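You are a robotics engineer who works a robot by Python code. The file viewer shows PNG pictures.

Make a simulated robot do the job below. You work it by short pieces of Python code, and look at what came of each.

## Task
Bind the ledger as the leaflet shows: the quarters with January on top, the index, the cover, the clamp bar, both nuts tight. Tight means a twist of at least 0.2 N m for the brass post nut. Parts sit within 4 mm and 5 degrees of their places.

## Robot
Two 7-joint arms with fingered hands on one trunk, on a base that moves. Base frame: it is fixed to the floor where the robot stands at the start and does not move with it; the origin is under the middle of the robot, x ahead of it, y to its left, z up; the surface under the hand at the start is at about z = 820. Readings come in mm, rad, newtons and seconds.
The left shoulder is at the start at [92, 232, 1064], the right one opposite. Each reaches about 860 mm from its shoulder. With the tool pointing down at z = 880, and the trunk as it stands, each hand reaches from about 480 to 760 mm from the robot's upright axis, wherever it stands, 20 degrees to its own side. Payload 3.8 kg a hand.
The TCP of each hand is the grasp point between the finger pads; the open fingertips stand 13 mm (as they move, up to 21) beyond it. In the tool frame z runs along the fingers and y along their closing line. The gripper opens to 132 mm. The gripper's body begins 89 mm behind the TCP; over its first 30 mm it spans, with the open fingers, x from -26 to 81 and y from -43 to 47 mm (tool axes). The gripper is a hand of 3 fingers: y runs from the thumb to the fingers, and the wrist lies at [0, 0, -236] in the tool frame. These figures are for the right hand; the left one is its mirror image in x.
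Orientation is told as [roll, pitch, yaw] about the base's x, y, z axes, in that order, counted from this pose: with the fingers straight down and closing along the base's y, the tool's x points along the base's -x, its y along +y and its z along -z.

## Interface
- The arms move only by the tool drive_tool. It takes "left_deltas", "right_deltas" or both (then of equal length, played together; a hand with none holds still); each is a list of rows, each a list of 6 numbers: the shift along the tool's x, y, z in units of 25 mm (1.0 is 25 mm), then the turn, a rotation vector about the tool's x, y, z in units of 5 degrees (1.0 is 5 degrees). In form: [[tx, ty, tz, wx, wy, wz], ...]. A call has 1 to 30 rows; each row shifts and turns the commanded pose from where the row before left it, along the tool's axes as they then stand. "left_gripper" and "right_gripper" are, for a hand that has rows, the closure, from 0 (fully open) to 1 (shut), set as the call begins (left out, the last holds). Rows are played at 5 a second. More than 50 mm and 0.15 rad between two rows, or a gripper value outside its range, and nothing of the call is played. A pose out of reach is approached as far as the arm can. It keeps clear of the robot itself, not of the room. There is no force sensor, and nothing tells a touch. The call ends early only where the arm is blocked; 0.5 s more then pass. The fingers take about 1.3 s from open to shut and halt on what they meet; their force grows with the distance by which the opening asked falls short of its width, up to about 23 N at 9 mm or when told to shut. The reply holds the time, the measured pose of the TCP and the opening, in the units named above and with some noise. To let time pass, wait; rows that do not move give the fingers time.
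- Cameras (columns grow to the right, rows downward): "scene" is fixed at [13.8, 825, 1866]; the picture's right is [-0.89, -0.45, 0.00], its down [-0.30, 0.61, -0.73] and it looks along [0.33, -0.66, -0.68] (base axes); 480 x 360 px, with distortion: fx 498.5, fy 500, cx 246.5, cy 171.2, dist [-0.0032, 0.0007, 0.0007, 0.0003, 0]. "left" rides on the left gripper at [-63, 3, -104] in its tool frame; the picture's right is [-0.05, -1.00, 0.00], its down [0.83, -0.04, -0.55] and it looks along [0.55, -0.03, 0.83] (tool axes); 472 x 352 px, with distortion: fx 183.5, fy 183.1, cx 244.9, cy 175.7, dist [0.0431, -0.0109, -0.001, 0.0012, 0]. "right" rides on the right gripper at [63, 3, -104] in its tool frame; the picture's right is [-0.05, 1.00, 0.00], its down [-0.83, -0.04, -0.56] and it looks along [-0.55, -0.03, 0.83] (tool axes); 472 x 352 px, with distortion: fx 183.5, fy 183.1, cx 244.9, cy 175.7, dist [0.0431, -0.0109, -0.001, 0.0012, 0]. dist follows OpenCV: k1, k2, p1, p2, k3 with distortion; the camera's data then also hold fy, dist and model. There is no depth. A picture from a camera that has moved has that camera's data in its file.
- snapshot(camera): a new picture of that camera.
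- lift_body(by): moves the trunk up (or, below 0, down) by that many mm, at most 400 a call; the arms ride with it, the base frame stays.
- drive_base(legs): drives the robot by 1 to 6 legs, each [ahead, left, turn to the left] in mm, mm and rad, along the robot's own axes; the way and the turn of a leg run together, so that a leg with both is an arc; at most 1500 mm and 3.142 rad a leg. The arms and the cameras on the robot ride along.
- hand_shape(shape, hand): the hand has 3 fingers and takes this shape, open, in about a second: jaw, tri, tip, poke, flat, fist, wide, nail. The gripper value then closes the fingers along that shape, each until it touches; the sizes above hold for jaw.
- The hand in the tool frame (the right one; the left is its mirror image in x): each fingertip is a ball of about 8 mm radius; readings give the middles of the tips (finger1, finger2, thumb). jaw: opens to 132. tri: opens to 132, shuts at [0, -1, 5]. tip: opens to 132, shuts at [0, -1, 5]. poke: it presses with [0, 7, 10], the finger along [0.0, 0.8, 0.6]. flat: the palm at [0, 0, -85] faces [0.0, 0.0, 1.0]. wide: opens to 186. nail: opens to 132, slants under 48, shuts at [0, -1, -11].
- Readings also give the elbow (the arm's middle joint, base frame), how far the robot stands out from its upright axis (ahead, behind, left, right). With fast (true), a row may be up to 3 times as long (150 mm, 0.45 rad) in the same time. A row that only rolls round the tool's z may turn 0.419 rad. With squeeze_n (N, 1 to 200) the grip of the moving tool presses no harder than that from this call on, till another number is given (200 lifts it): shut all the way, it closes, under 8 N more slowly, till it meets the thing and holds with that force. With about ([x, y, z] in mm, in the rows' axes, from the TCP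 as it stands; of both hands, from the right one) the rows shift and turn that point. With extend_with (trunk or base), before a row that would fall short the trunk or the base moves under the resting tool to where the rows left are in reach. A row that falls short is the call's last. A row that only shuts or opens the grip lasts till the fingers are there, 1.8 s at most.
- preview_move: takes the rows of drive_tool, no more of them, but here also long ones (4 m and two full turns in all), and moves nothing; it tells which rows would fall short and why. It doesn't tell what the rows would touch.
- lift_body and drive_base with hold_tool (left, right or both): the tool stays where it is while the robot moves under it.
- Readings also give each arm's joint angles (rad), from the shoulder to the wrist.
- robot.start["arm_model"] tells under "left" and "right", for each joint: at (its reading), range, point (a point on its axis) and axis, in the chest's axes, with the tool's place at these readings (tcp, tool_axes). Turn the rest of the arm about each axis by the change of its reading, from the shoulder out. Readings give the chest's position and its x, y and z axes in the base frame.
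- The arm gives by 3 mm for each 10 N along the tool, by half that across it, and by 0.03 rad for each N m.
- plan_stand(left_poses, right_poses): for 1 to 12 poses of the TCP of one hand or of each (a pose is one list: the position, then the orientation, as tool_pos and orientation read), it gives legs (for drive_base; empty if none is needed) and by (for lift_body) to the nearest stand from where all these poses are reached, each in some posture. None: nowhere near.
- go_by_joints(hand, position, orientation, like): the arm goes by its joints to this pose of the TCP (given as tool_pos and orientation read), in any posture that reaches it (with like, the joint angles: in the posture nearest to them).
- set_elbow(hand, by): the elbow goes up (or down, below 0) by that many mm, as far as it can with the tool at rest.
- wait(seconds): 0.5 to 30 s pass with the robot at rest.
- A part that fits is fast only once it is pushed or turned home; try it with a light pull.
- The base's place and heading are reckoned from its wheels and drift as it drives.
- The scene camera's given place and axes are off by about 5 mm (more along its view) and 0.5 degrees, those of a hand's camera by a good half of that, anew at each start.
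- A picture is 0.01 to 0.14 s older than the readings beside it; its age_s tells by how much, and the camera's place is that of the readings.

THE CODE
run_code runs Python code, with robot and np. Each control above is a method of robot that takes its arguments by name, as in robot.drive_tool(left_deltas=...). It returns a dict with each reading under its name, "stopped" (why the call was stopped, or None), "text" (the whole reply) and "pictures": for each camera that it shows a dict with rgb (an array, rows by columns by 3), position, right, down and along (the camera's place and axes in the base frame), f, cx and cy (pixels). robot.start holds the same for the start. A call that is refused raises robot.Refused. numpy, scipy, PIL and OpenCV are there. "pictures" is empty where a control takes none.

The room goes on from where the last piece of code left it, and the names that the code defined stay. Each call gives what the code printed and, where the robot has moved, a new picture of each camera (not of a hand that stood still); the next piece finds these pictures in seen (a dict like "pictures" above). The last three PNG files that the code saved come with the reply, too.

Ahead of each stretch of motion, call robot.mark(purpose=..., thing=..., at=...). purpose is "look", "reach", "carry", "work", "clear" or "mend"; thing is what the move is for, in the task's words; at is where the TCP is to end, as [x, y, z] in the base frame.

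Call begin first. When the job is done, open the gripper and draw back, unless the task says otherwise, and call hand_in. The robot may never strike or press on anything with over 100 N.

Request:
begin()

```text
The code runs in /workdir/runs/start0.
time_s: 0.0
left_tool_pos: [437.8, -41.8, 1074.3]
left_orientation: [0.0, 0.0, 0.001]
left_opening: 131.9
left_shape: jaw
left_fingertips: [[-12.4, 73.6, 5.4], [12.0, 74.7, 5.2], [0.3, -74.4, 3.9]]
left_joint angles: [2.471, 0.628, -1.133, 1.436, -1.161, 1.892, -0.098]
left_elbow: [381.6, 230.7, 1206.9]
right_tool_pos: [327.6, -293.1, 1057.1]
right_orientation: [-0.001, 0.001, 0.0]
right_opening: 132.3
right_shape: jaw
right_fingertips: [[11.7, 73.4, 5.1], [-12.3, 74.7, 5.1], [0.4, -75.2, 3.9]]
right_joint angles: [0.805, 2.244, 0.288, 2.103, -0.731, 1.684, 2.382]
right_elbow: [109.6, -492.5, 1236.8]
trunk travel left (down, up): [-350.0, 132.0]
robot x, y, heading: [-1.6, 1.6, 0.001]
stands out: [525.0, 280.0, 307.0, 572.0]
chest position: [46.3, -0.3, 1049.1]
chest axes: [[0.874, 0.0, -0.4859], [0.0, 1.0, 0.0], [0.4859, 0.0, 0.874]]
at 0 s; pictures: scene, right, left
```

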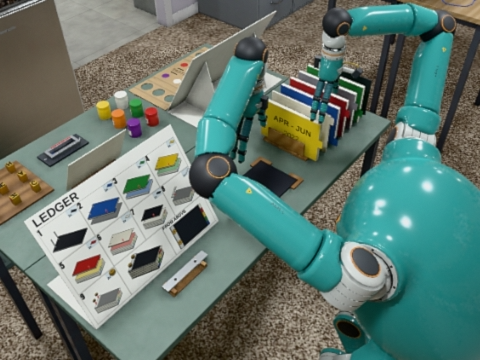

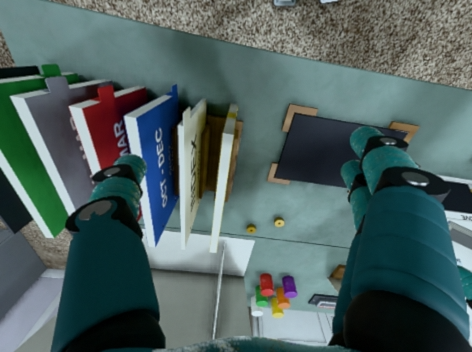

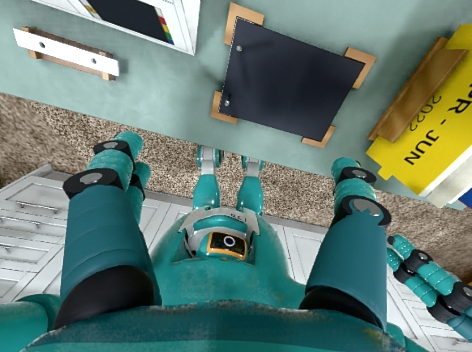

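```python
from PIL import Image
import cv2, json
print(robot.start.keys())
P=robot.start['pictures']
for k,v in P.items():
    print(k,{a:b for a,b in v.items() if a!='rgb'})
def up(img,box=None,s=4,name='a.png'):
    im=Image.fromarray(np.asarray(img).astype(np.uint8))
    if box: im=im.crop(box)
    im=im.resize((im.width*s,im.height*s),Image.LANCZOS); im.save(name)
up(P['scene']['rgb'],(10,110,240,340),5,'a.png')
up(P['scene']['rgb'],(220,40,400,220),6,'b.png')
up(P['right']['rgb'],None,3,'c.png')
print(json.dumps(robot.start['arm_model'],default=str))
```

```text
dict_keys(['stopped', 'text', 'time_s', 'left_tool_pos', 'left_orientation', 'left_opening', 'left_shape', 'left_fingertips', 'left_joint angles', 'left_elbow', 'right_tool_pos', 'right_orientation', 'right_opening', 'right_shape', 'right_fingertips', 'right_joint angles', 'right_elbow', 'trunk travel left (down, up)', 'robot x, y, heading', 'stands out', 'chest position', 'chest axes', 'pictures', 'arm_model'])
scene {'position': array([  13.8,  825. , 1866. ]), 'right': array([-0.8938, -0.4484,  0.    ]), 'down': array([-0.3041,  0.6061, -0.7349]), 'along': array([ 0.3296, -0.6569, -0.6781]), 'f': 498.5, 'cx': 246.5, 'cy': 171.2, 'fy': 500.0, 'dist': array([-0.0032,  0.0007,  0.0007,  0.0003,  0.    ]), 'model': 'radial', 'age_s': 0.087}
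right {'position': array([ 263.4, -291.1, 1161.3]), 'right': array([5.090e-02, 9.987e-01, 8.000e-04]), 'down': array([ 0.8297, -0.0427,  0.5566]), 'along': array([ 0.5558, -0.0277, -0.8309]), 'f': 183.5, 'cx': 244.9, 'cy': 175.7, 'fy': 183.1, 'dist': array([ 0.0431, -0.0109, -0.001 ,  0.0012,  0.    ]), 'model': 'radial', 'age_s': 0.03}
left {'position': array([ 500.6,  -38.3, 1179.8]), 'right': array([ 5.310e-02, -9.986e-01,  8.000e-04]), 'down': array([-0.8302, -0.0437,  0.5557]), 'along': array([-0.5549, -0.0302, -0.8314]), 'f': 183.5, 'cx': 244.9, 'cy': 175.7, 'fy': 183.1, 'dist': array([ 0.0431, -0.0109, -0.001 ,  0.0012,  0.    ]), 'model': 'radial', 'age_s': 0.027}
{"left": {"at": [2.47156, 0.62814, -1.13254, 1.43693, -1.16099, 1.89211, -0.09809], "range": [[-1.15192, 2.96706], [-0.40143, 2.56563], [-2.56563, 2.56563], [0.03491, 2.51327], [-2.86234, 2.86234], [-2.00713, 2.00713], [-3.00197, 3.00197]], "point": [[20.0, 173.9, 0.0], [32.7, 232.2, 34.8], [89.5, 240.7, 112.5], [217.7, 232.2, 300.4], [228.8, 148.7, 353.8], [214.3, -42.3, 419.1], [241.0, -42.4, 371.0]], "axis": [[0.0, -0.9553, -0.2955], [-0.7838, -0.1835, 0.5933], [-0.5879, -0.0886, -0.804], [0.7946, -0.2493, -0.5536], [0.0716, 0.9439, -0.3224], [0.8696, 0.0993, 0.4837], [-0.4862, 0.0007, 0.8739]], "slides": [false, false, false, false, false, false, false], "tcp": [329.2, -42.5, 212.5], "tool_axes": [[-0.8739, -0.0014, -0.4862], [-0.0009, 1.0, -0.0013], [0.4862, -0.0007, -0.8739]]}, "right": {"at": [0.80442, 2.24432, 0.28833, 2.10225, -0.73164, 1.68459, 2.38307], "range": [[-1.15192, 2.96706], [-0.40143, 2.56563], [-2.56563, 2.56563], [0.03491, 2.51327], [-2.86234, 2.86234], [-2.00713, 2.00713], [-3.00197, 3.00197]], "point": [[20.0, -173.9, 0.0], [34.7, -241.1, 6.0], [9.3, -319.9, 56.0], [-36.0, -493.1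, 196.4], [16.0, -439.9, 262.8], [125.7, -294.0, 350.1], [152.4, -294.0, 302.0]], "axis": [[0.0, -0.9553, 0.2955], [-0.6936, -0.2129, -0.6882], [-0.2629, -0.8147, 0.5169], [-0.8402, 0.4566, 0.2923], [0.542, 0.7211, 0.4315], [-0.6344, 0.6879, -0.3527], [0.486, 0.0001, -0.874]], "slides": [false, false, false, false, false, false, false], "tcp": [240.6, -293.9, 143.5], "tool_axes": [[-0.874, 0.0001, -0.486], [0.0, 1.0, 0.0001], [0.486, 0.0001, -0.874]]}}
at 0 s; pictures: a.png, b.png, c.png
```

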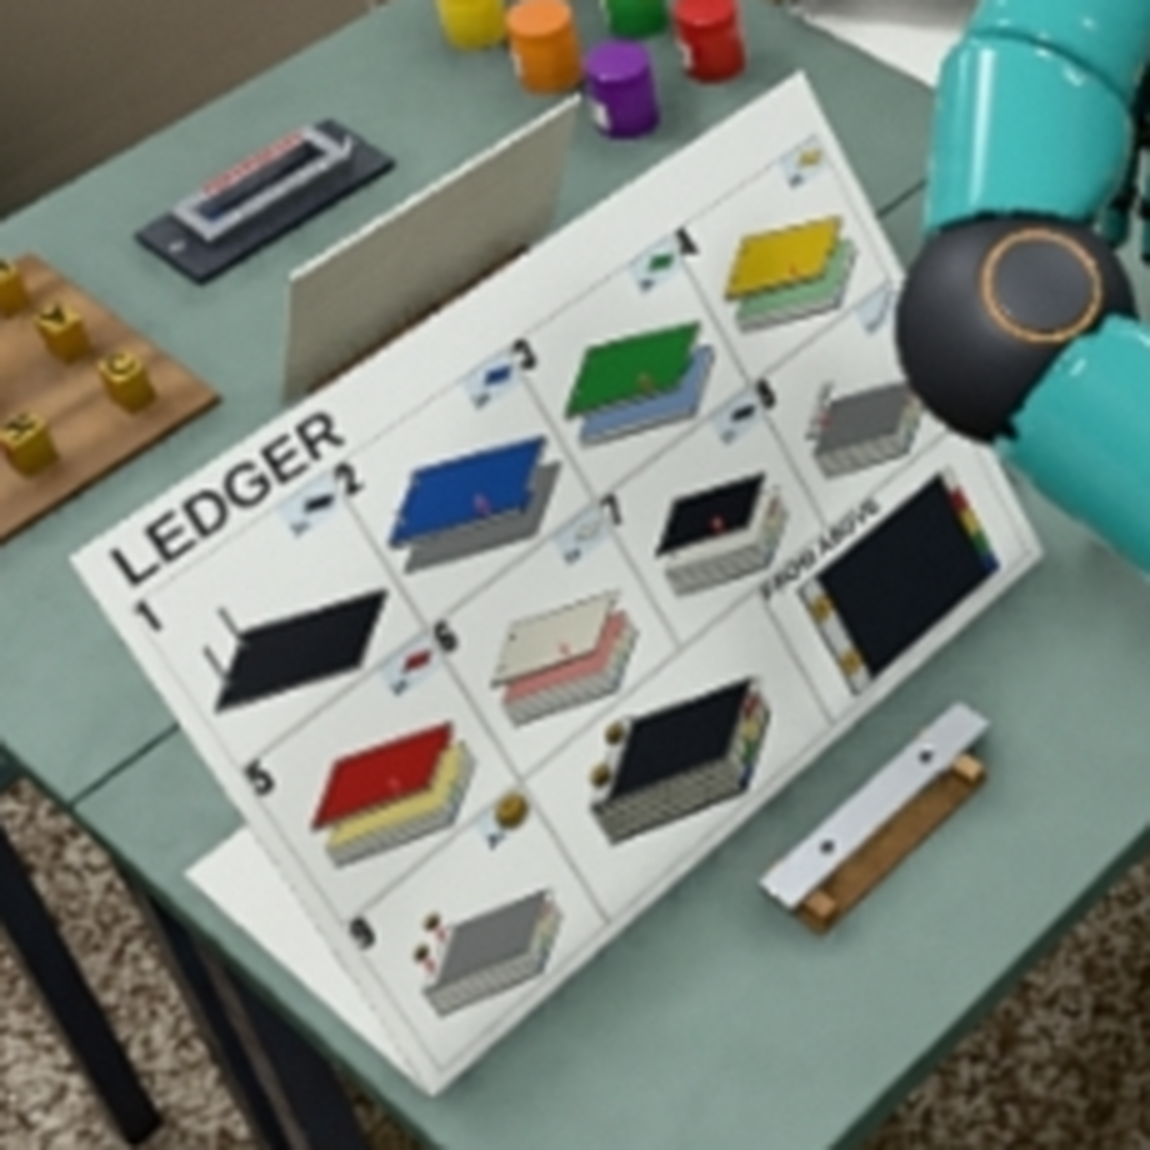

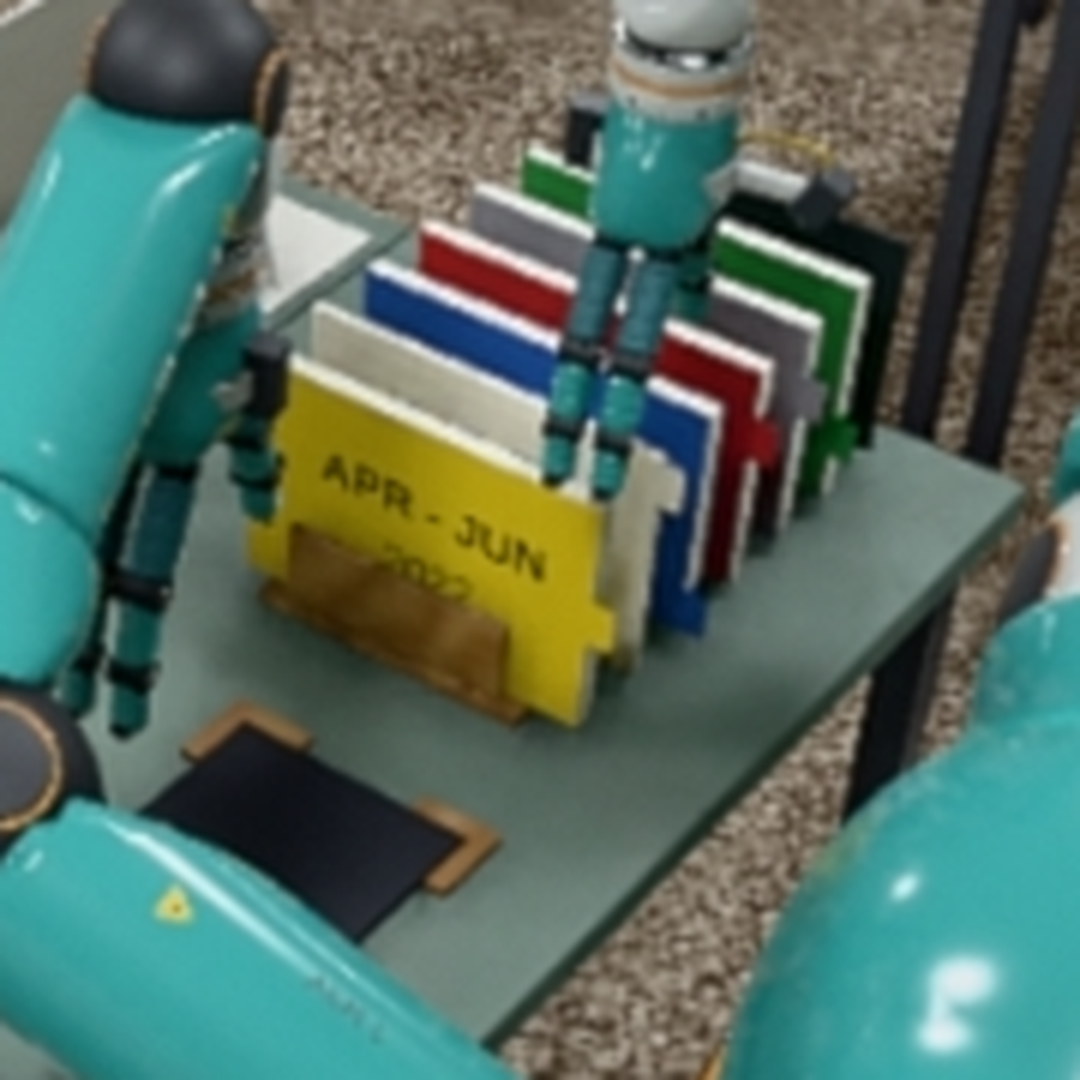

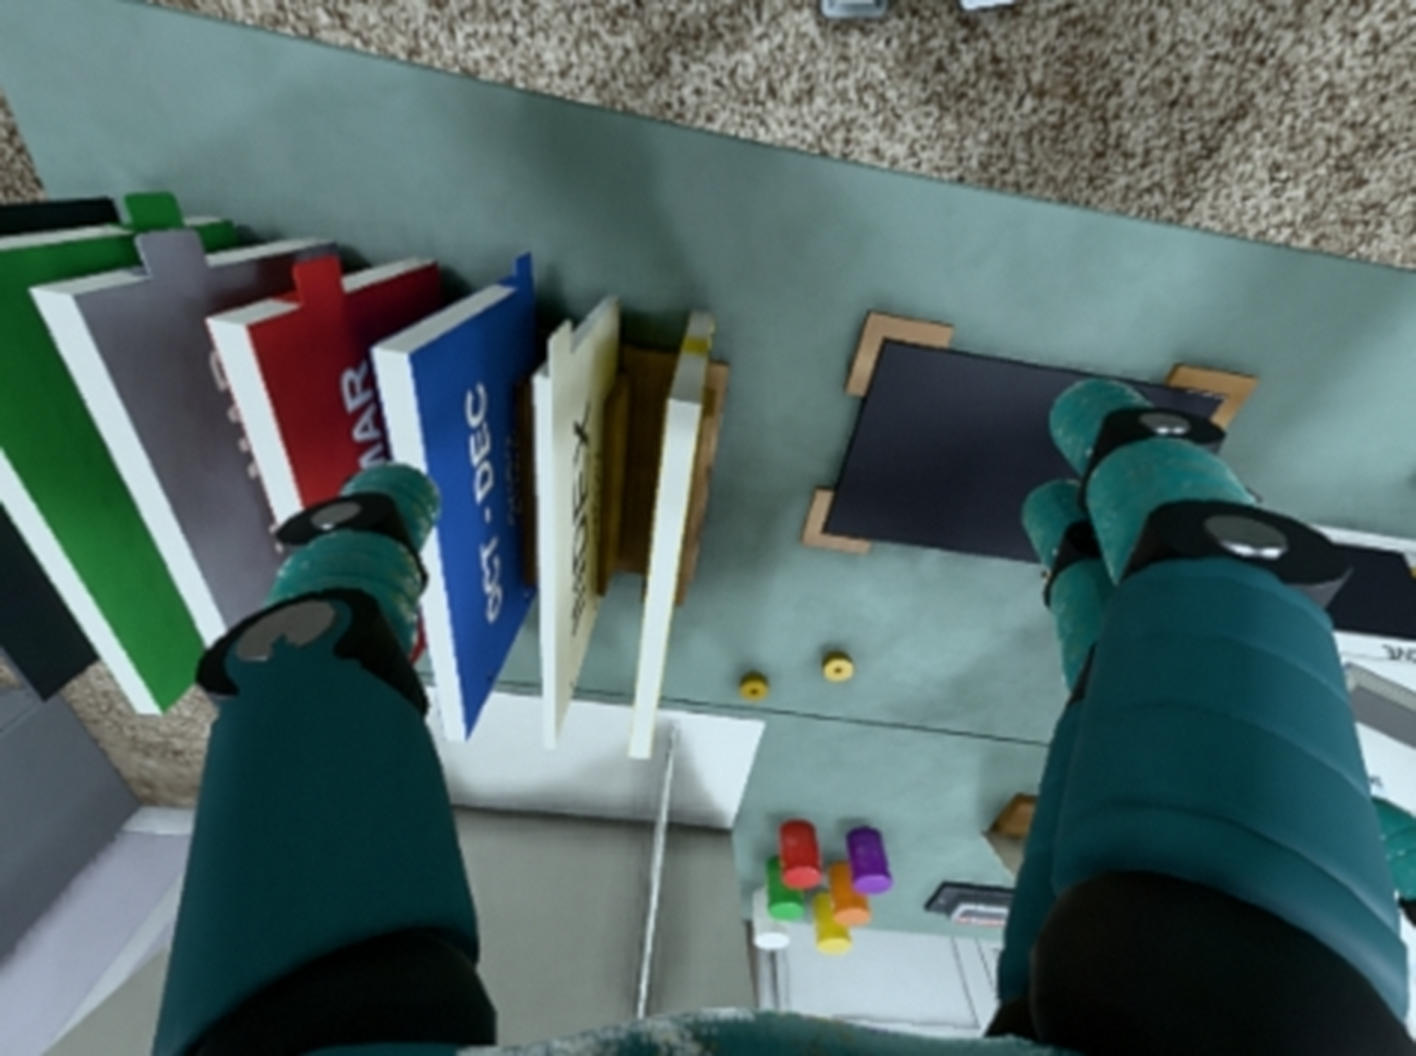

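```python
up(P['left']['rgb'],None,3,'a.png')
up(P['left']['rgb'],(190,0,400,160),6,'b.png')
# average multiple scene pictures
def snap(cam,n=1):
    acc=None
    for i in range(n):
        r=robot.snapshot(camera=cam)
        p=r['pictures'][cam]
        a=p['rgb'].astype(float)
        acc=a if acc is None else acc+a
    p=dict(p); p['rgb']=np.clip(acc/n+0.5,0,255).astype(np.uint8); p['f64']=acc/n
    return p
S0=snap('scene',8)
up(S0['rgb'],(20,120,230,335),6,'c.png')
```

```text
at 0 s; pictures: a.png, b.png, c.png
```

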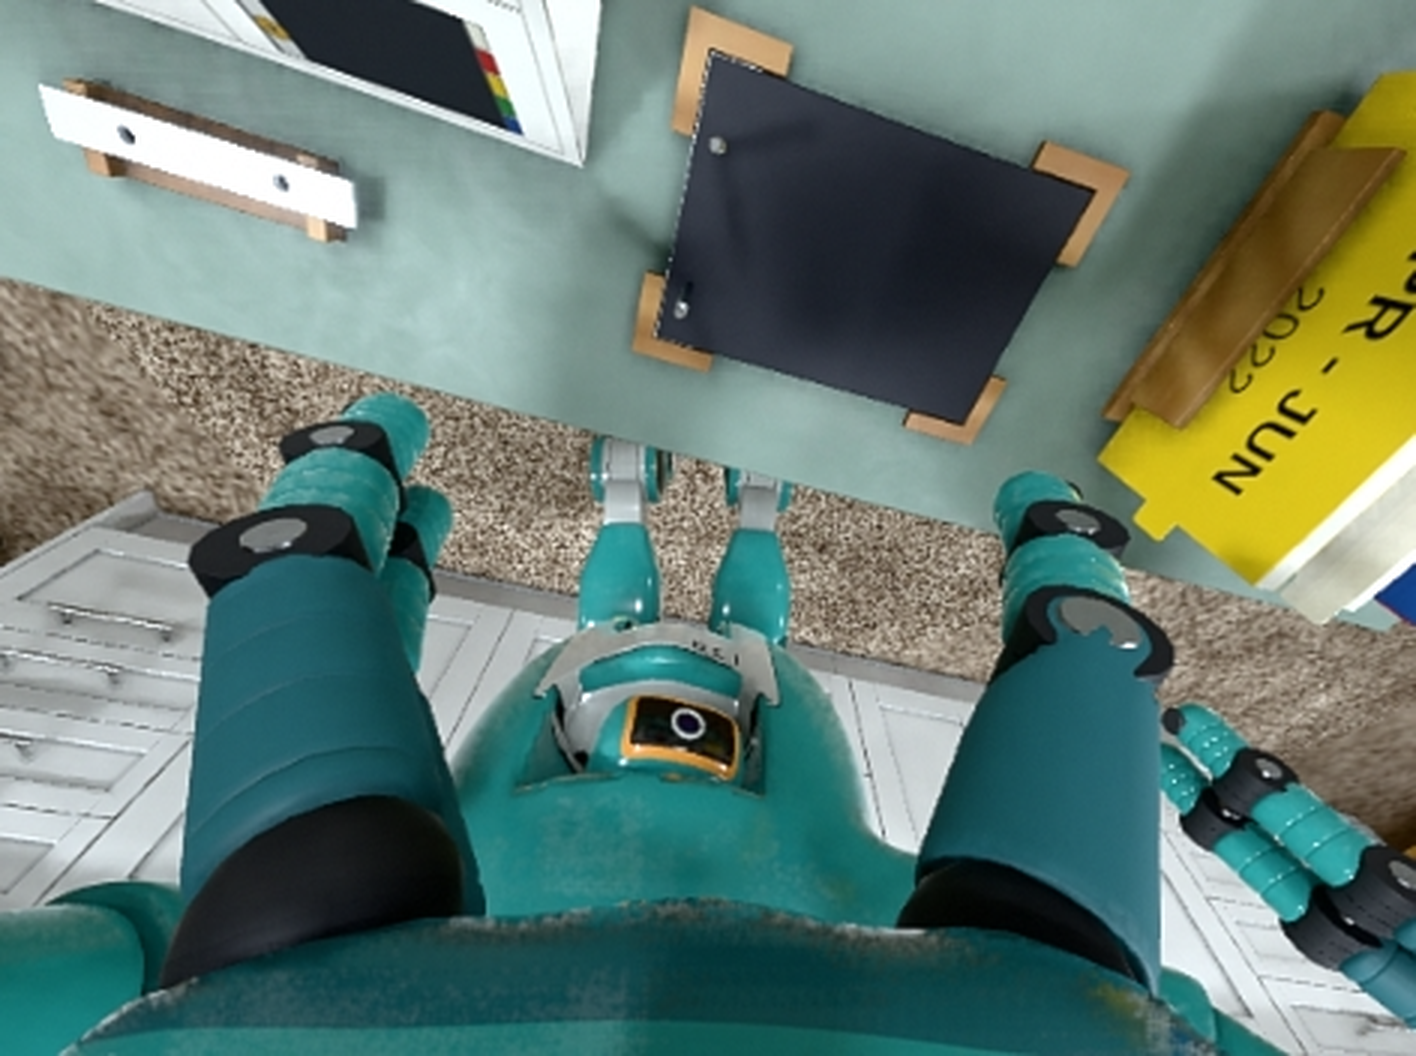

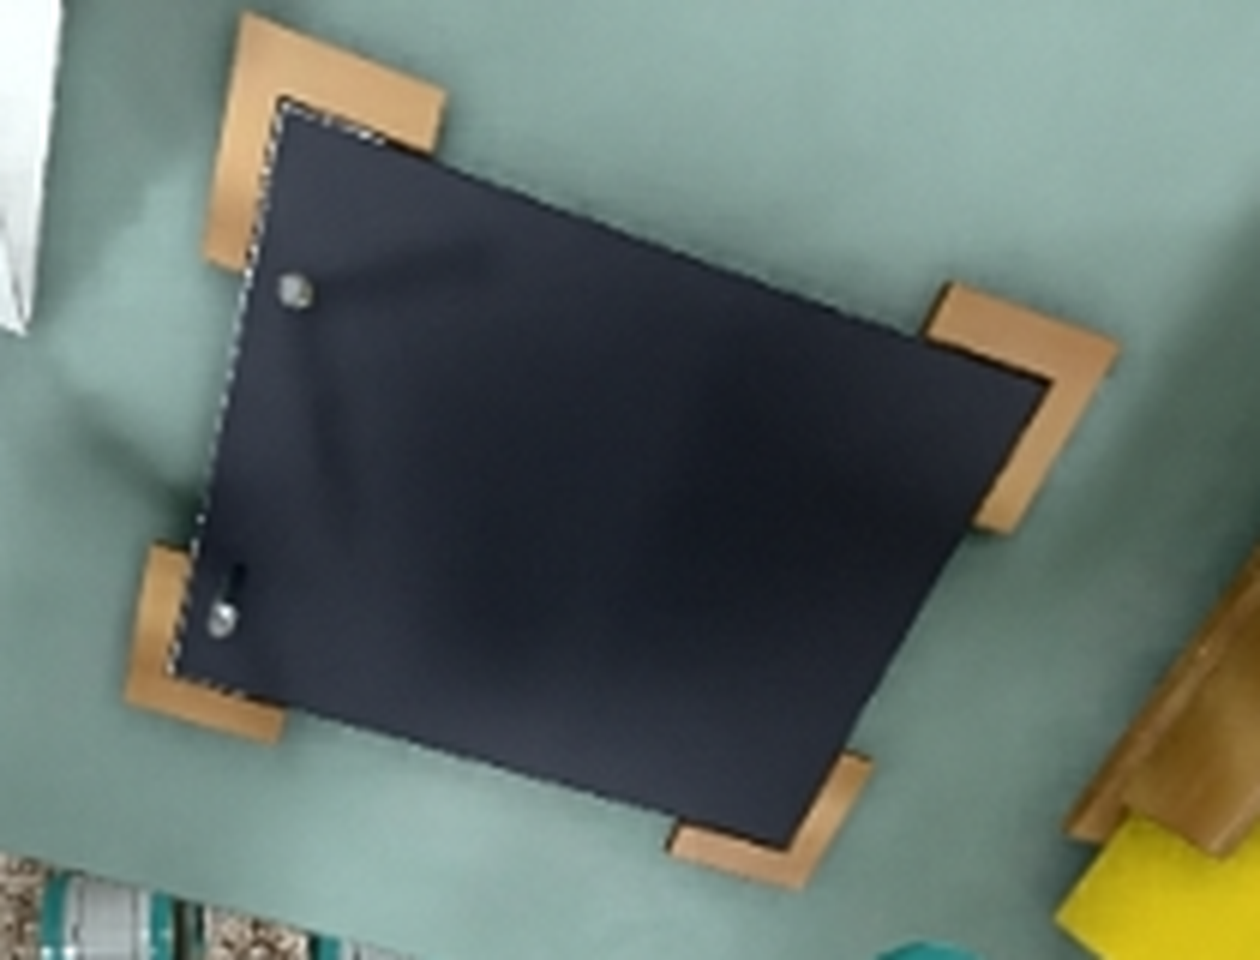

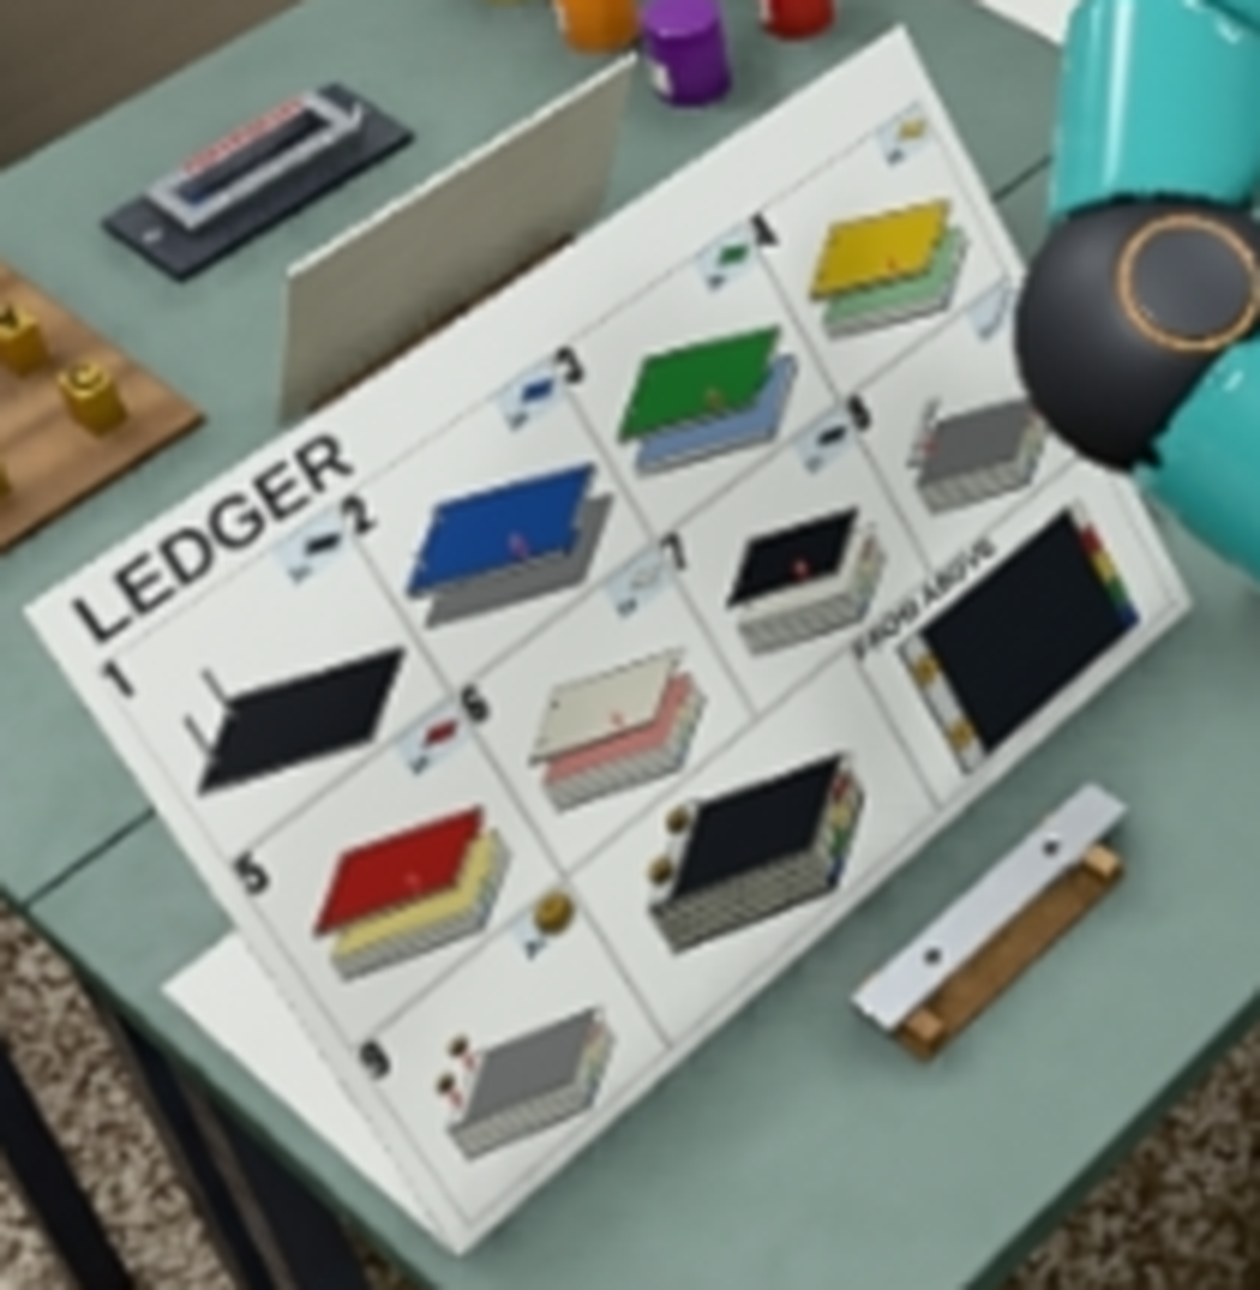

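```python
from scipy.spatial.transform import Rotation as Rot
from scipy.optimize import least_squares
np.set_printoptions(precision=2,suppress=True,linewidth=160)
def Kd(p):
    return np.array([[p['f'],0,p['cx']],[0,p['fy'],p['cy']],[0,0,1.]]),np.array(p['dist'],float)
def Rc(p):
    M=np.array([p['right'],p['down'],p['along']],float).T
    u,s,vt=np.linalg.svd(M); return u@vt
def ray(p,uv):
    K,d=Kd(p)
    n=cv2.undistortPointsIter(np.array([[uv]],float),K,d,None,None,(3,100,1e-10))[0,0]
    v=Rc(p)@np.array([n[0],n[1],1.]); return np.array(p['position'],float),v/np.linalg.norm(v)
def onz(p,uv,z):
    o,v=ray(p,uv); return o+v*(z-o[2])/v[2]
def onplane(p,uv,p0,n):
    o,v=ray(p,uv); return o+v*((np.array(p0)-o)@n)/(v@n)
def proj(p,X):
    X=np.atleast_2d(np.array(X,float)); K,d=Kd(p)
    Xc=(X-np.array(p['position']))@Rc(p)
    return cv2.projectPoints(Xc,np.zeros(3),np.zeros(3),K,d)[0][:,0]
def tri(*obs):
    A=np.zeros((3,3));b=np.zeros(3);rs=[]
    for p,uv in obs:
        o,v=ray(p,uv);M=np.eye(3)-np.outer(v,v);A+=M;b+=M@o;rs.append((o,M))
    X=np.linalg.solve(A,b); return X,[round(float(np.linalg.norm(M@(X-o))),1) for o,M in rs]
from PIL import ImageDraw
def zoom(p,box,s,name,pts=None,gamma=1.0,grid=10,lines=None):
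    a=p['rgb'] if isinstance(p,dict) else p
    if isinstance(p,dict) and 'f64' in p: a=p['f64']
    a=(255*(np.clip(a,0,255)/255.)**gamma).astype(np.uint8)
    im=Image.fromarray(a).crop(box); im=im.resize((im.width*s,im.height*s),Image.BICUBIC)
    d=ImageDraw.Draw(im)
    T=lambda u,v:((u-box[0]+.5)*s,(v-box[1]+.5)*s)
    if grid:
        for u in range((box[0]//grid+1)*grid,box[2],grid):
            x=T(u,0)[0]; d.line([(x,0),(x,8)],fill=(255,0,255)); d.text((x+2,8),str(u),fill=(255,0,255))
        for v in range((box[1]//grid+1)*grid,box[3],grid):
            y=T(0,v)[1]; d.line([(0,y),(8,y)],fill=(255,0,255)); d.text((10,y-4),str(v),fill=(255,0,255))
    if pts is not None:
        for u,v in pts:
            x,y=T(u,v); d.line([(x-5,y),(x+5,y)],fill=(255,0,0)); d.line([(x,y-5),(x,y+5)],fill=(255,0,0))
    if lines is not None:
        for L in lines:
            d.line([T(u,v) for u,v in L],fill=(255,0,255))
    im.save(name)
L0=snap('left',8); R0=snap('right',8)
def z2p(x,y,box,s): return (box[0]+x/s-.5, box[1]+y/s-.5)
# board corners
bl=(190,0,400,160)
for nm,(x,y) in dict(farleft=(280,98),farright=(1052,380),nearright=(790,850),nearleft=(168,675),postfar=(295,290),postnear=(222,620)).items():
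    uv=z2p(x,y,bl,6); print(nm,uv,onz(L0,uv,824),onz(L0,uv,880))
# yellow corners
bs=(220,40,400,220)
def s6(x,y): return z2p(x,y,bs,6)
def f3(x,y): return z2p(x,y,(0,0),3)
print('yel top near front',tri((S0,s6(607,508)),(R0,f3(700,403)),(L0,f3(1255,583))))
print('yel bot near front',tri((S0,s6(578,725)),(R0,f3(712,318)),(L0,f3(1098,460))))
print('yel top far front',tri((S0,s6(289,372)),(R0,f3(651,758))))
print('blue top near front',tri((S0,s6(717,420)),(R0,f3(410,352))))
print('blue top far front',tri((S0,s6(367,275)),(R0,f3(467,740))))
print('red top near front',tri((S0,s6(768,377)),(R0,f3(247,325))))
print('grey top near front',tri((S0,s6(817,333)),(R0,f3(74,295))))
print('green top far front',tri((S0,s6(526,155)),(R0,f3(162,712))))
print('idx top far front',tri((S0,s6(315,313)),(R0,f3(555,747))))
print('wood corner nr',tri((S0,s6(500,840)),(R0,f3(870,313)),(L0,f3(972,442))))
print('wood corner fr',tri((S0,s6(243,702)),(R0,f3(803,542)),(L0,f3(1128,175))))
zoom(R0,(0,50,260,270),5,'a.png')
zoom(S0,(230,50,400,210),8,'b.png')
```

```text
farleft (236.16666666666666, 15.833333333333332) [540.94 -23.55 824.  ] [534.59 -25.87 880.  ]
farright (364.83333333333337, 62.833333333333336) [ 493.09 -233.23  824.  ] [ 494.27 -202.55  880.  ]
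nearright (321.16666666666663, 141.16666666666666) [ 356.67 -203.06  824.  ] [ 379.32 -177.13  880.  ]
nearleft (217.5, 112.0) [404.71   8.03 824.  ] [419.8    0.74 880.  ]
postfar (238.66666666666666, 47.833333333333336) [504.07 -28.44 824.  ] [503.52 -29.99 880.  ]
postnear (226.5, 102.83333333333333) [421.93  -8.96 824.  ] [434.31 -13.58 880.  ]
yel top near front (array([ 338.5 , -306.85,  971.27]), [9.9, 3.0, 9.2])
yel bot near front (array([ 339.12, -304.9 ,  836.11]), [6.8, 3.8, 8.8])
yel top far front (array([ 530.53, -350.  ,  979.14]), [2.3, 2.3])
blue top near front (array([ 312.16, -394.82,  986.45]), [2.9, 2.9])
blue top far front (array([ 533.48, -459.77,  967.03]), [3.1, 3.1])
red top near front (array([ 300.2 , -434.25,  992.43]), [1.9, 1.9])
grey top near front (array([ 286.65, -460.25, 1007.84]), [0.4, 0.4])
green top far front (array([ 506.58, -624.04,  960.05]), [4.0, 4.0])
idx top far front (array([ 542.12, -411.22,  968.41]), [3.5, 3.5])
wood corner nr (array([ 345.13, -215.75,  829.01]), [5.9, 4.4, 6.0])
wood corner fr (array([ 502.72, -250.74,  830.22]), [7.3, 3.9, 6.8])
at 0 s; pictures: a.png, b.png
```

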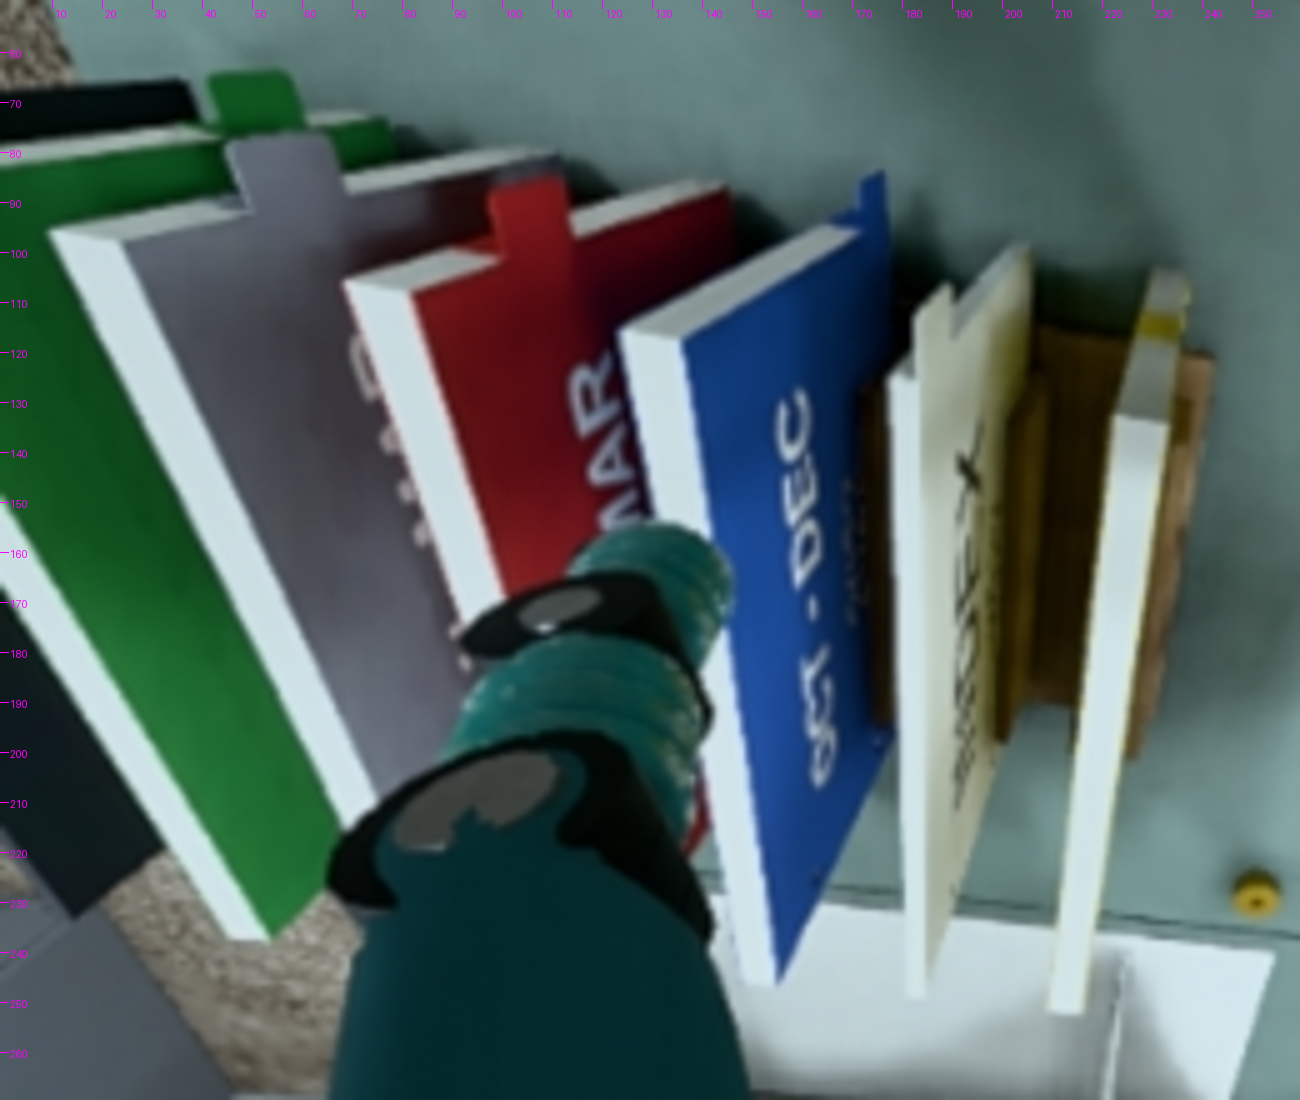

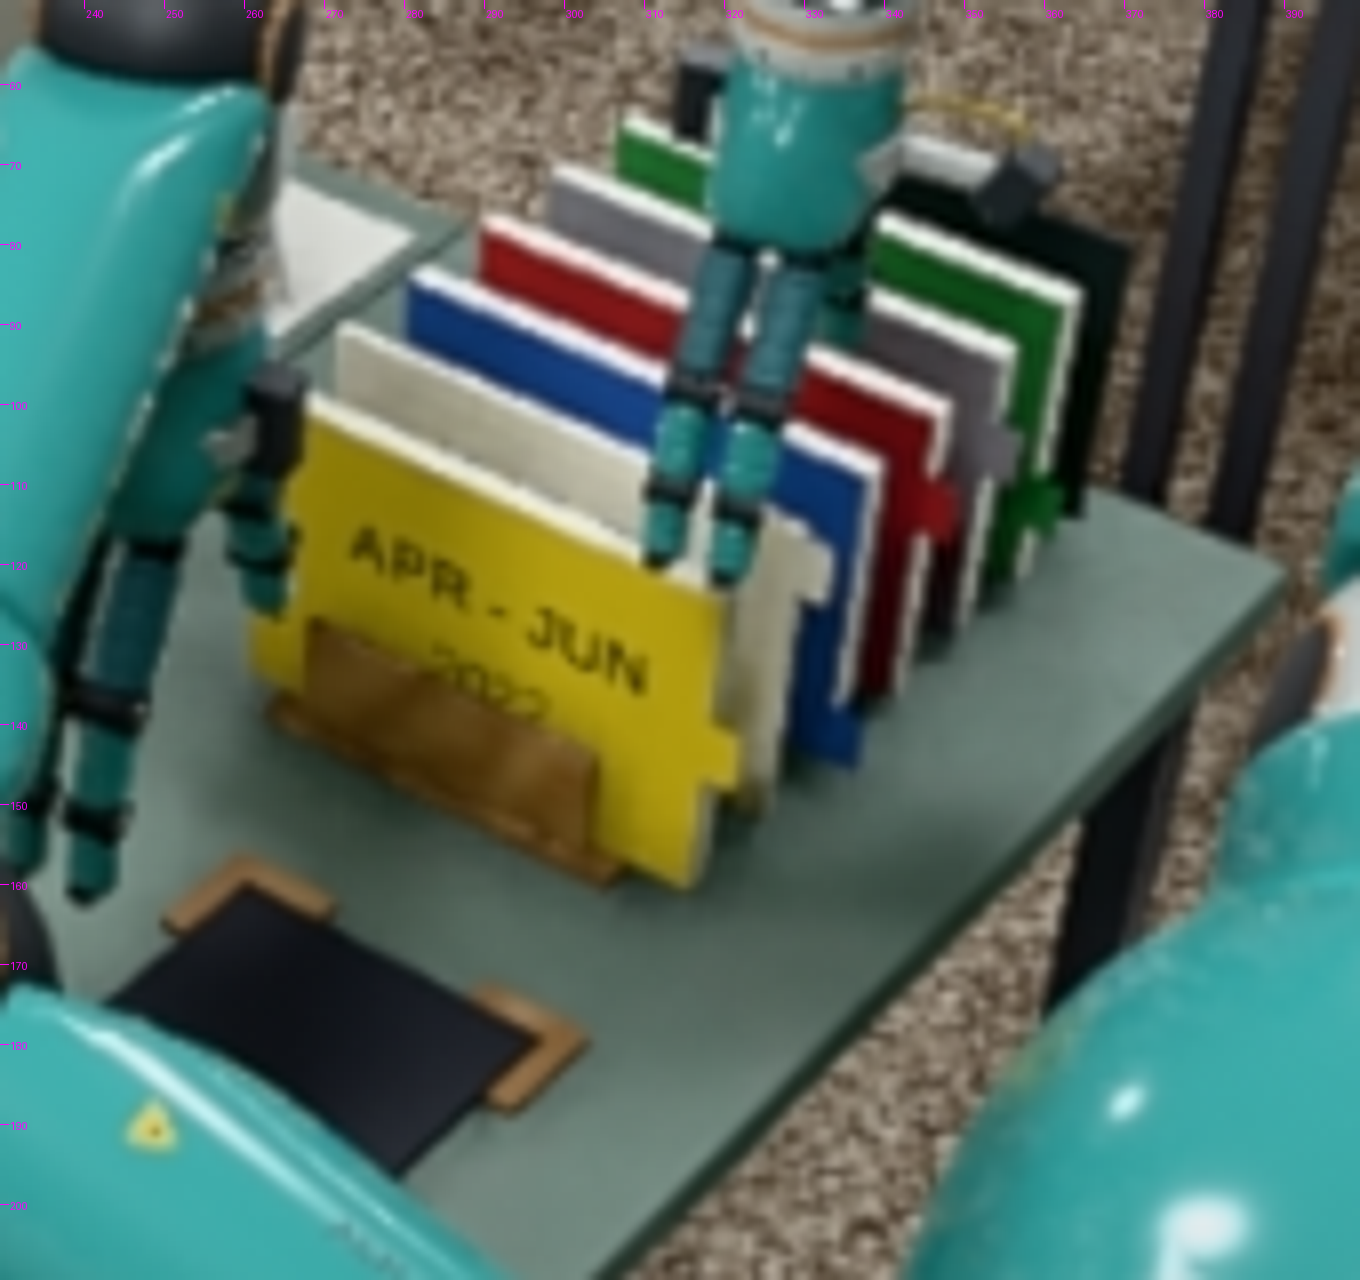

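```python
th=np.radians(-12.9); A=np.array([np.cos(th),np.sin(th),0]); B=np.array([-np.sin(th),np.cos(th),0]); Z=np.array([0,0,1.])
def T(X): X=np.array(X,float); return np.array([X@A,X@B,X[2]])
def W(a,b,z): return a*A+b*B+z*Z
for uv in [f3(0,278),f3(590,432),f3(990,533)]: print('edge L',T(onz(L0,uv,820)))
for uv in [f3(170,0),f3(800,152),f3(1410,268)]: print('edge R',T(onz(R0,uv,820)))
for uv in [f3(500,686),f3(1040,742)]: print('seam R',T(onz(R0,uv,820)))
for uv in [f3(754,687),f3(838,666)]: print('nut R',T(onz(R0,uv,828)))
print('bar h1',[T(x) if i==0 else x for i,x in enumerate(tri((L0,f3(126,134)),(S0,z2p(933,956,(20,120),6))))])
print('bar h2',[T(x) if i==0 else x for i,x in enumerate(tri((L0,f3(281,182)),(S0,z2p(1051,848,(20,120),6))))])
print('leaflet corner',T(onz(L0,f3(584,165),820)),T(onz(S0,z2p(1192,603,(20,120),6),820)),T(onz(S0,z2p(458,1255,(20,120),6),820)))
for z in (1000,1050,1100): print('leaflet top',T(onz(S0,z2p(903,25,(20,120),6),z)),T(onz(S0,z2p(23,608,(20,120),6),z)))
for nm,uv in dict(a=f3(765,722),b=f3(732,828),jar=f3(800,840)).items(): print(nm,T(onz(R0,uv,820)))
# finger joints in the tool frame
camL=dict(position=np.array([-63,3,-104.]),right=[-0.05,-1,0],down=[0.83,-0.04,-0.55],along=[0.55,-0.03,0.83],f=183.5,fy=183.1,cx=244.9,cy=175.7,dist=L0['dist'])
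def Rtool(o): return Rot.from_euler('xyz',o).as_matrix()@np.diag([-1,1,-1.])
def camtool(p,pos,ori):
    R=Rtool(ori); return R.T@(np.array(p['position'])-np.array(pos)), R.T@Rc(p)
print(camtool(P['left'],robot.start['left_tool_pos'],robot.start['left_orientation']))
print(camtool(P['right'],robot.start['right_tool_pos'],robot.start['right_orientation']))
for nm,uv,x in [('thumb j3',f3(1075,520),-10),('thumb j2',f3(1097,625),-11),('f j3',f3(333,435),-22),('f j2',f3(272,537),-23)]:
    print(nm,onplane(camL,uv,[x,0,0],np.array([1.,0,0])))
zoom(L0,(0,100,472,352),3,'a.png',pts=proj(camL,robot.start['left_fingertips']))
zoom(S0,(0,0,480,360),3,'b.png',grid=20)
```

```text
edge L [316.25 470.81 820.  ]
edge L [315.67 129.07 820.  ]
edge L [ 315.73 -184.17  820.  ]
edge R [ 312.87 -481.21  820.  ]
edge R [ 315.6  -193.21  820.  ]
edge R [313.77 148.69 820.  ]
seam R [ 755.05 -367.56  820.  ]
seam R [745.51 153.96 820.  ]
nut R [ 708.21 -140.45  828.  ]
nut R [668.56 -73.62 828.  ]
bar h1 [array([421.48, 362.18, 842.37]), [2.3, 2.3]]
bar h2 [array([421.58, 292.94, 843.97]), [1.9, 1.9]]
leaflet corner [469.35 151.68 820.  ] [484.36 138.33 820.  ] [479.2  566.27 820.  ]
leaflet top [ 722.54   68.65 1000.  ] [ 717.87  542.52 1000.  ]
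leaflet top [ 670.97  111.29 1050.  ] [ 666.57  557.8  1050.  ]
leaflet top [ 619.39  153.94 1100.  ] [ 615.26  573.09 1100.  ]
a [ 765.16 -118.33  820.  ]
b [ 959.3  -117.62  820.  ]
jar [970.92 -34.19 820.  ]
(array([ -62.8 ,    3.44, -105.5 ]), array([[-0.05,  0.83,  0.55],
       [-1.  , -0.04, -0.03],
       [-0.  , -0.56,  0.83]]))
(array([  64.3 ,    1.9 , -104.14]), array([[-0.05, -0.83, -0.56],
       [ 1.  , -0.04, -0.03],
       [-0.  , -0.56,  0.83]]))
thumb j3 [-10.   -62.91 -16.41]
thumb j2 [-11.   -50.17 -46.22]
f j3 [-22.    66.63 -19.36]
f j2 [-23.    55.48 -49.47]
at 0 s; pictures: a.png, b.png
```

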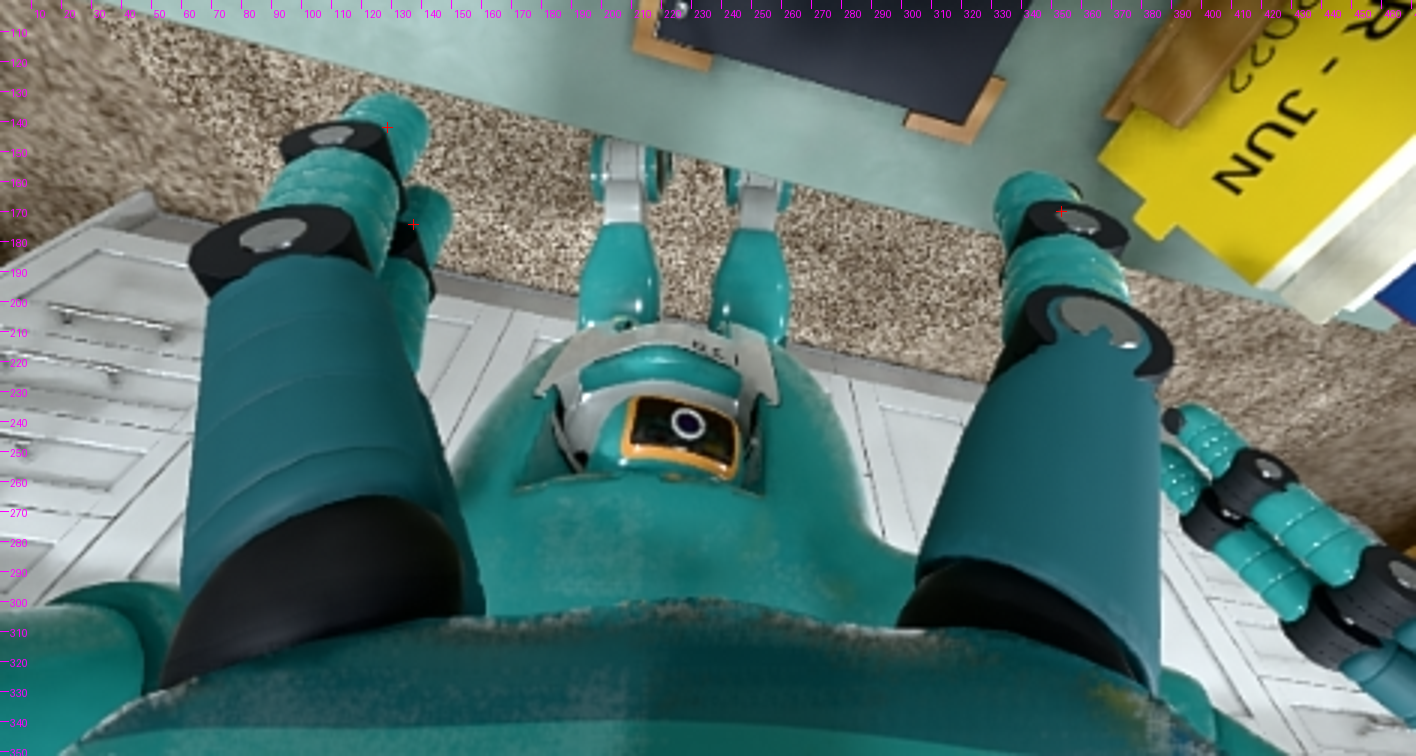

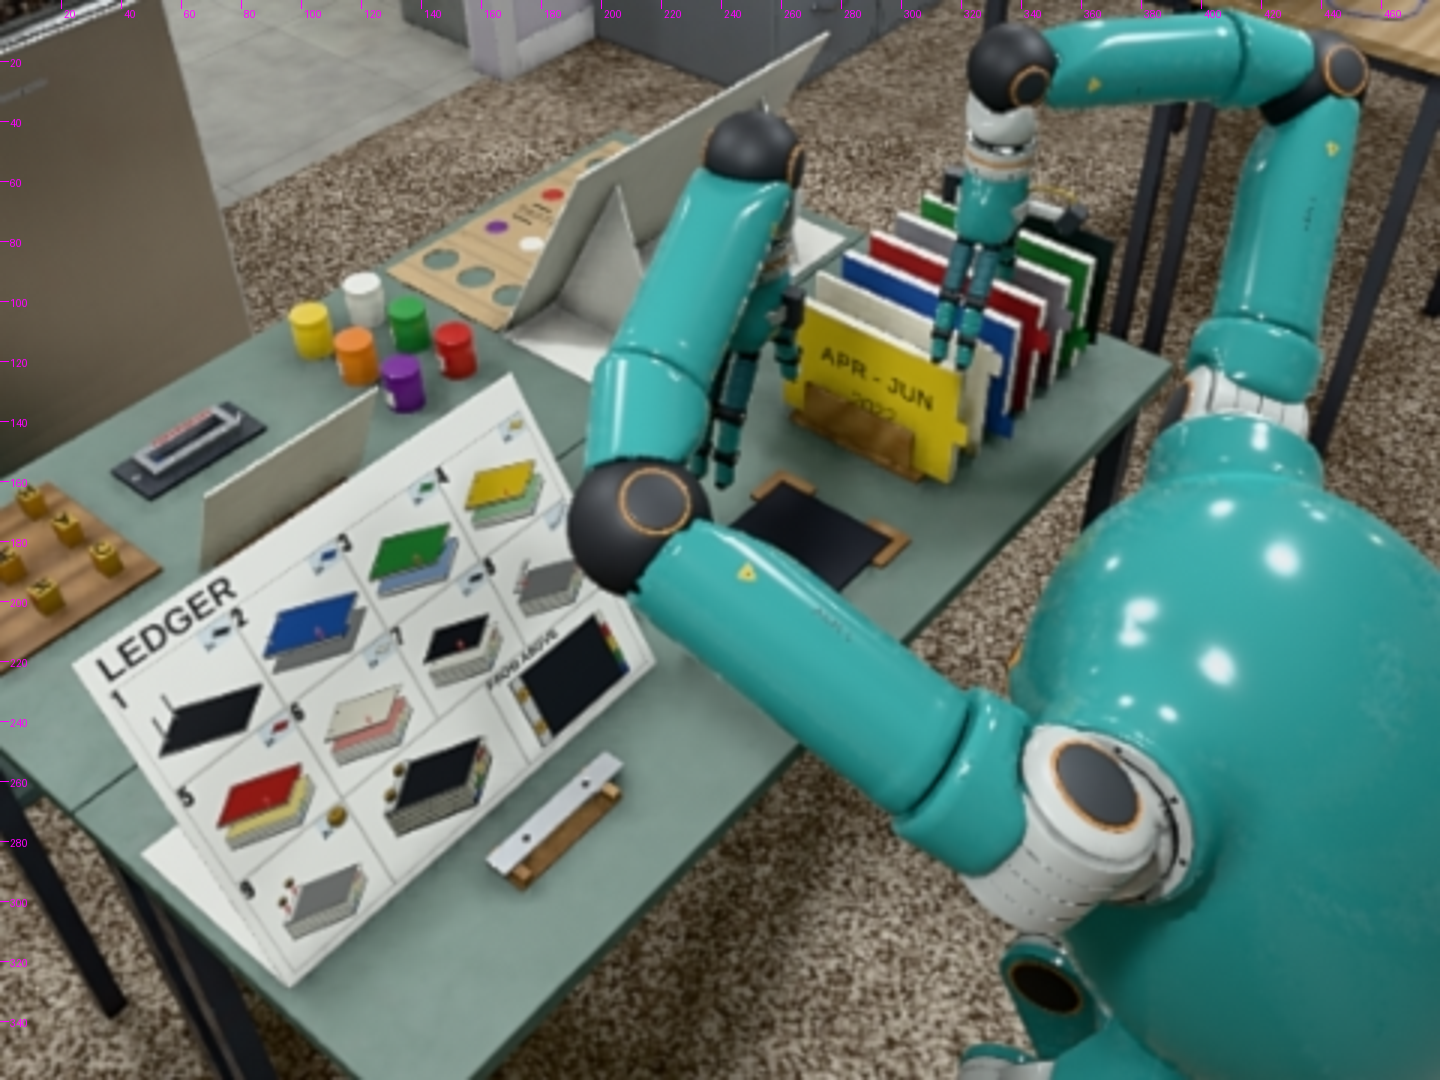

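```python
br=(0,50,260,270)
def r5(x,y): return z2p(x,y,br,5)
tops=dict(yel=[(1113,415),(1170,422),(1083,1014),(1048,1013)],idx=[(888,374),(915,378),(925,997),(905,997)],blue=[(620,327),(683,338),(778,987),(742,985)],
 red=[(345,281),(413,293)],grey=[(48,232),(124,242)],green=[(270,940),(226,938)],black=[(73,918)])
for z in (964,970):
  print('z',z)
  for k,v in tops.items():
    print(k,[tuple(np.round(T(onz(R0,r5(*q),z))[:2],1).tolist()) for q in v])
bots=dict(yel=[(1155,270),(1190,276)],idx=[(1012,243),(1032,246)],blue=[(890,738)],red=[(700,180),(728,187)],grey=[(530,147),(560,154)],green=[(352,112),(388,118)],black=[(188,80)])
for k,v in bots.items():
    print(k,[tuple(np.round(T(onz(R0,r5(*q),828))[:2],1).tolist()) for q in v])
for nm,uv in dict(a=f3(886,339),b=f3(825,533),c=f3(1222,398)).items(): print('board R',nm,T(onz(R0,uv,824)))
for nm,(x,y) in dict(farleft=(280,98),farright=(1052,380),nearright=(790,850),nearleft=(168,675)).items(): print('board L',nm,T(onz(L0,z2p(x,y,bl,6),824)))
print('rack base',T(onz(R0,r5(1215,358),828)),T(onz(R0,r5(1140,758),828)),T(onz(L0,f3(1102,415),820)),T(onz(L0,f3(1320,110),820)))
zoom(R0,(130,170,300,270),8,'a.png',gamma=0.6)
zoom(L0,(0,10,130,100),10,'b.png')
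zoom(L0,(205,0,285,130),10,'c.png',gamma=0.6)
```

```text
z 964
yel [(399.1, -237.0), (398.5, -224.3), (622.9, -223.9), (624.4, -236.2)]
idx [(398.6, -285.8), (398.4, -280.1), (622.0, -279.1), (623.1, -285.9)]
blue [(398.6, -339.9), (398.6, -327.5), (624.2, -328.5), (624.9, -340.4)]
red [(399.2, -391.5), (399.2, -379.1)]
grey [(399.8, -444.1), (399.1, -430.6)]
green [(623.4, -484.2), (624.5, -497.2)]
black [(621.6, -539.1)]
z 970
yel [(396.7, -236.6), (396.2, -224.3), (613.7, -224.0), (615.2, -235.9)]
idx [(396.2, -283.9), (396.1, -278.4), (612.9, -277.5), (613.9, -284.1)]
blue [(396.3, -336.4), (396.2, -324.4), (615.0, -325.3), (615.7, -336.8)]
red [(396.8, -386.4), (396.8, -374.4)]
grey [(397.4, -437.4), (396.8, -424.4)]
green [(614.2, -476.3), (615.2, -488.9)]
black [(612.4, -529.6)]
yel [(398.4, -236.4), (398.3, -224.2)]
idx [(398.4, -285.1), (398.2, -278.4)]
blue [(629.1, -332.1)]
red [(397.8, -384.8), (398.2, -376.3)]
grey [(398.0, -435.6), (398.3, -426.8)]
green [(398.1, -486.4), (397.8, -476.2)]
black [(398.2, -531.6)]
board R a [ 394.93 -121.41  824.  ]
board R b [ 536.74 -120.09  824.  ]
board R c [396.1  94.4 824. ]
board L farleft [532.55  97.81 824.  ]
board L farright [ 532.71 -117.26  824.  ]
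board L nearright [ 393.   -118.31  824.  ]
board L nearleft [392.71  98.18 824.  ]
rack base [ 424.59 -211.04  828.  ] [ 621.5  -214.49  828.  ] [ 422.72 -205.26  820.  ] [ 591.58 -205.75  820.  ]
at 0 s; pictures: a.png, b.png, c.png
```

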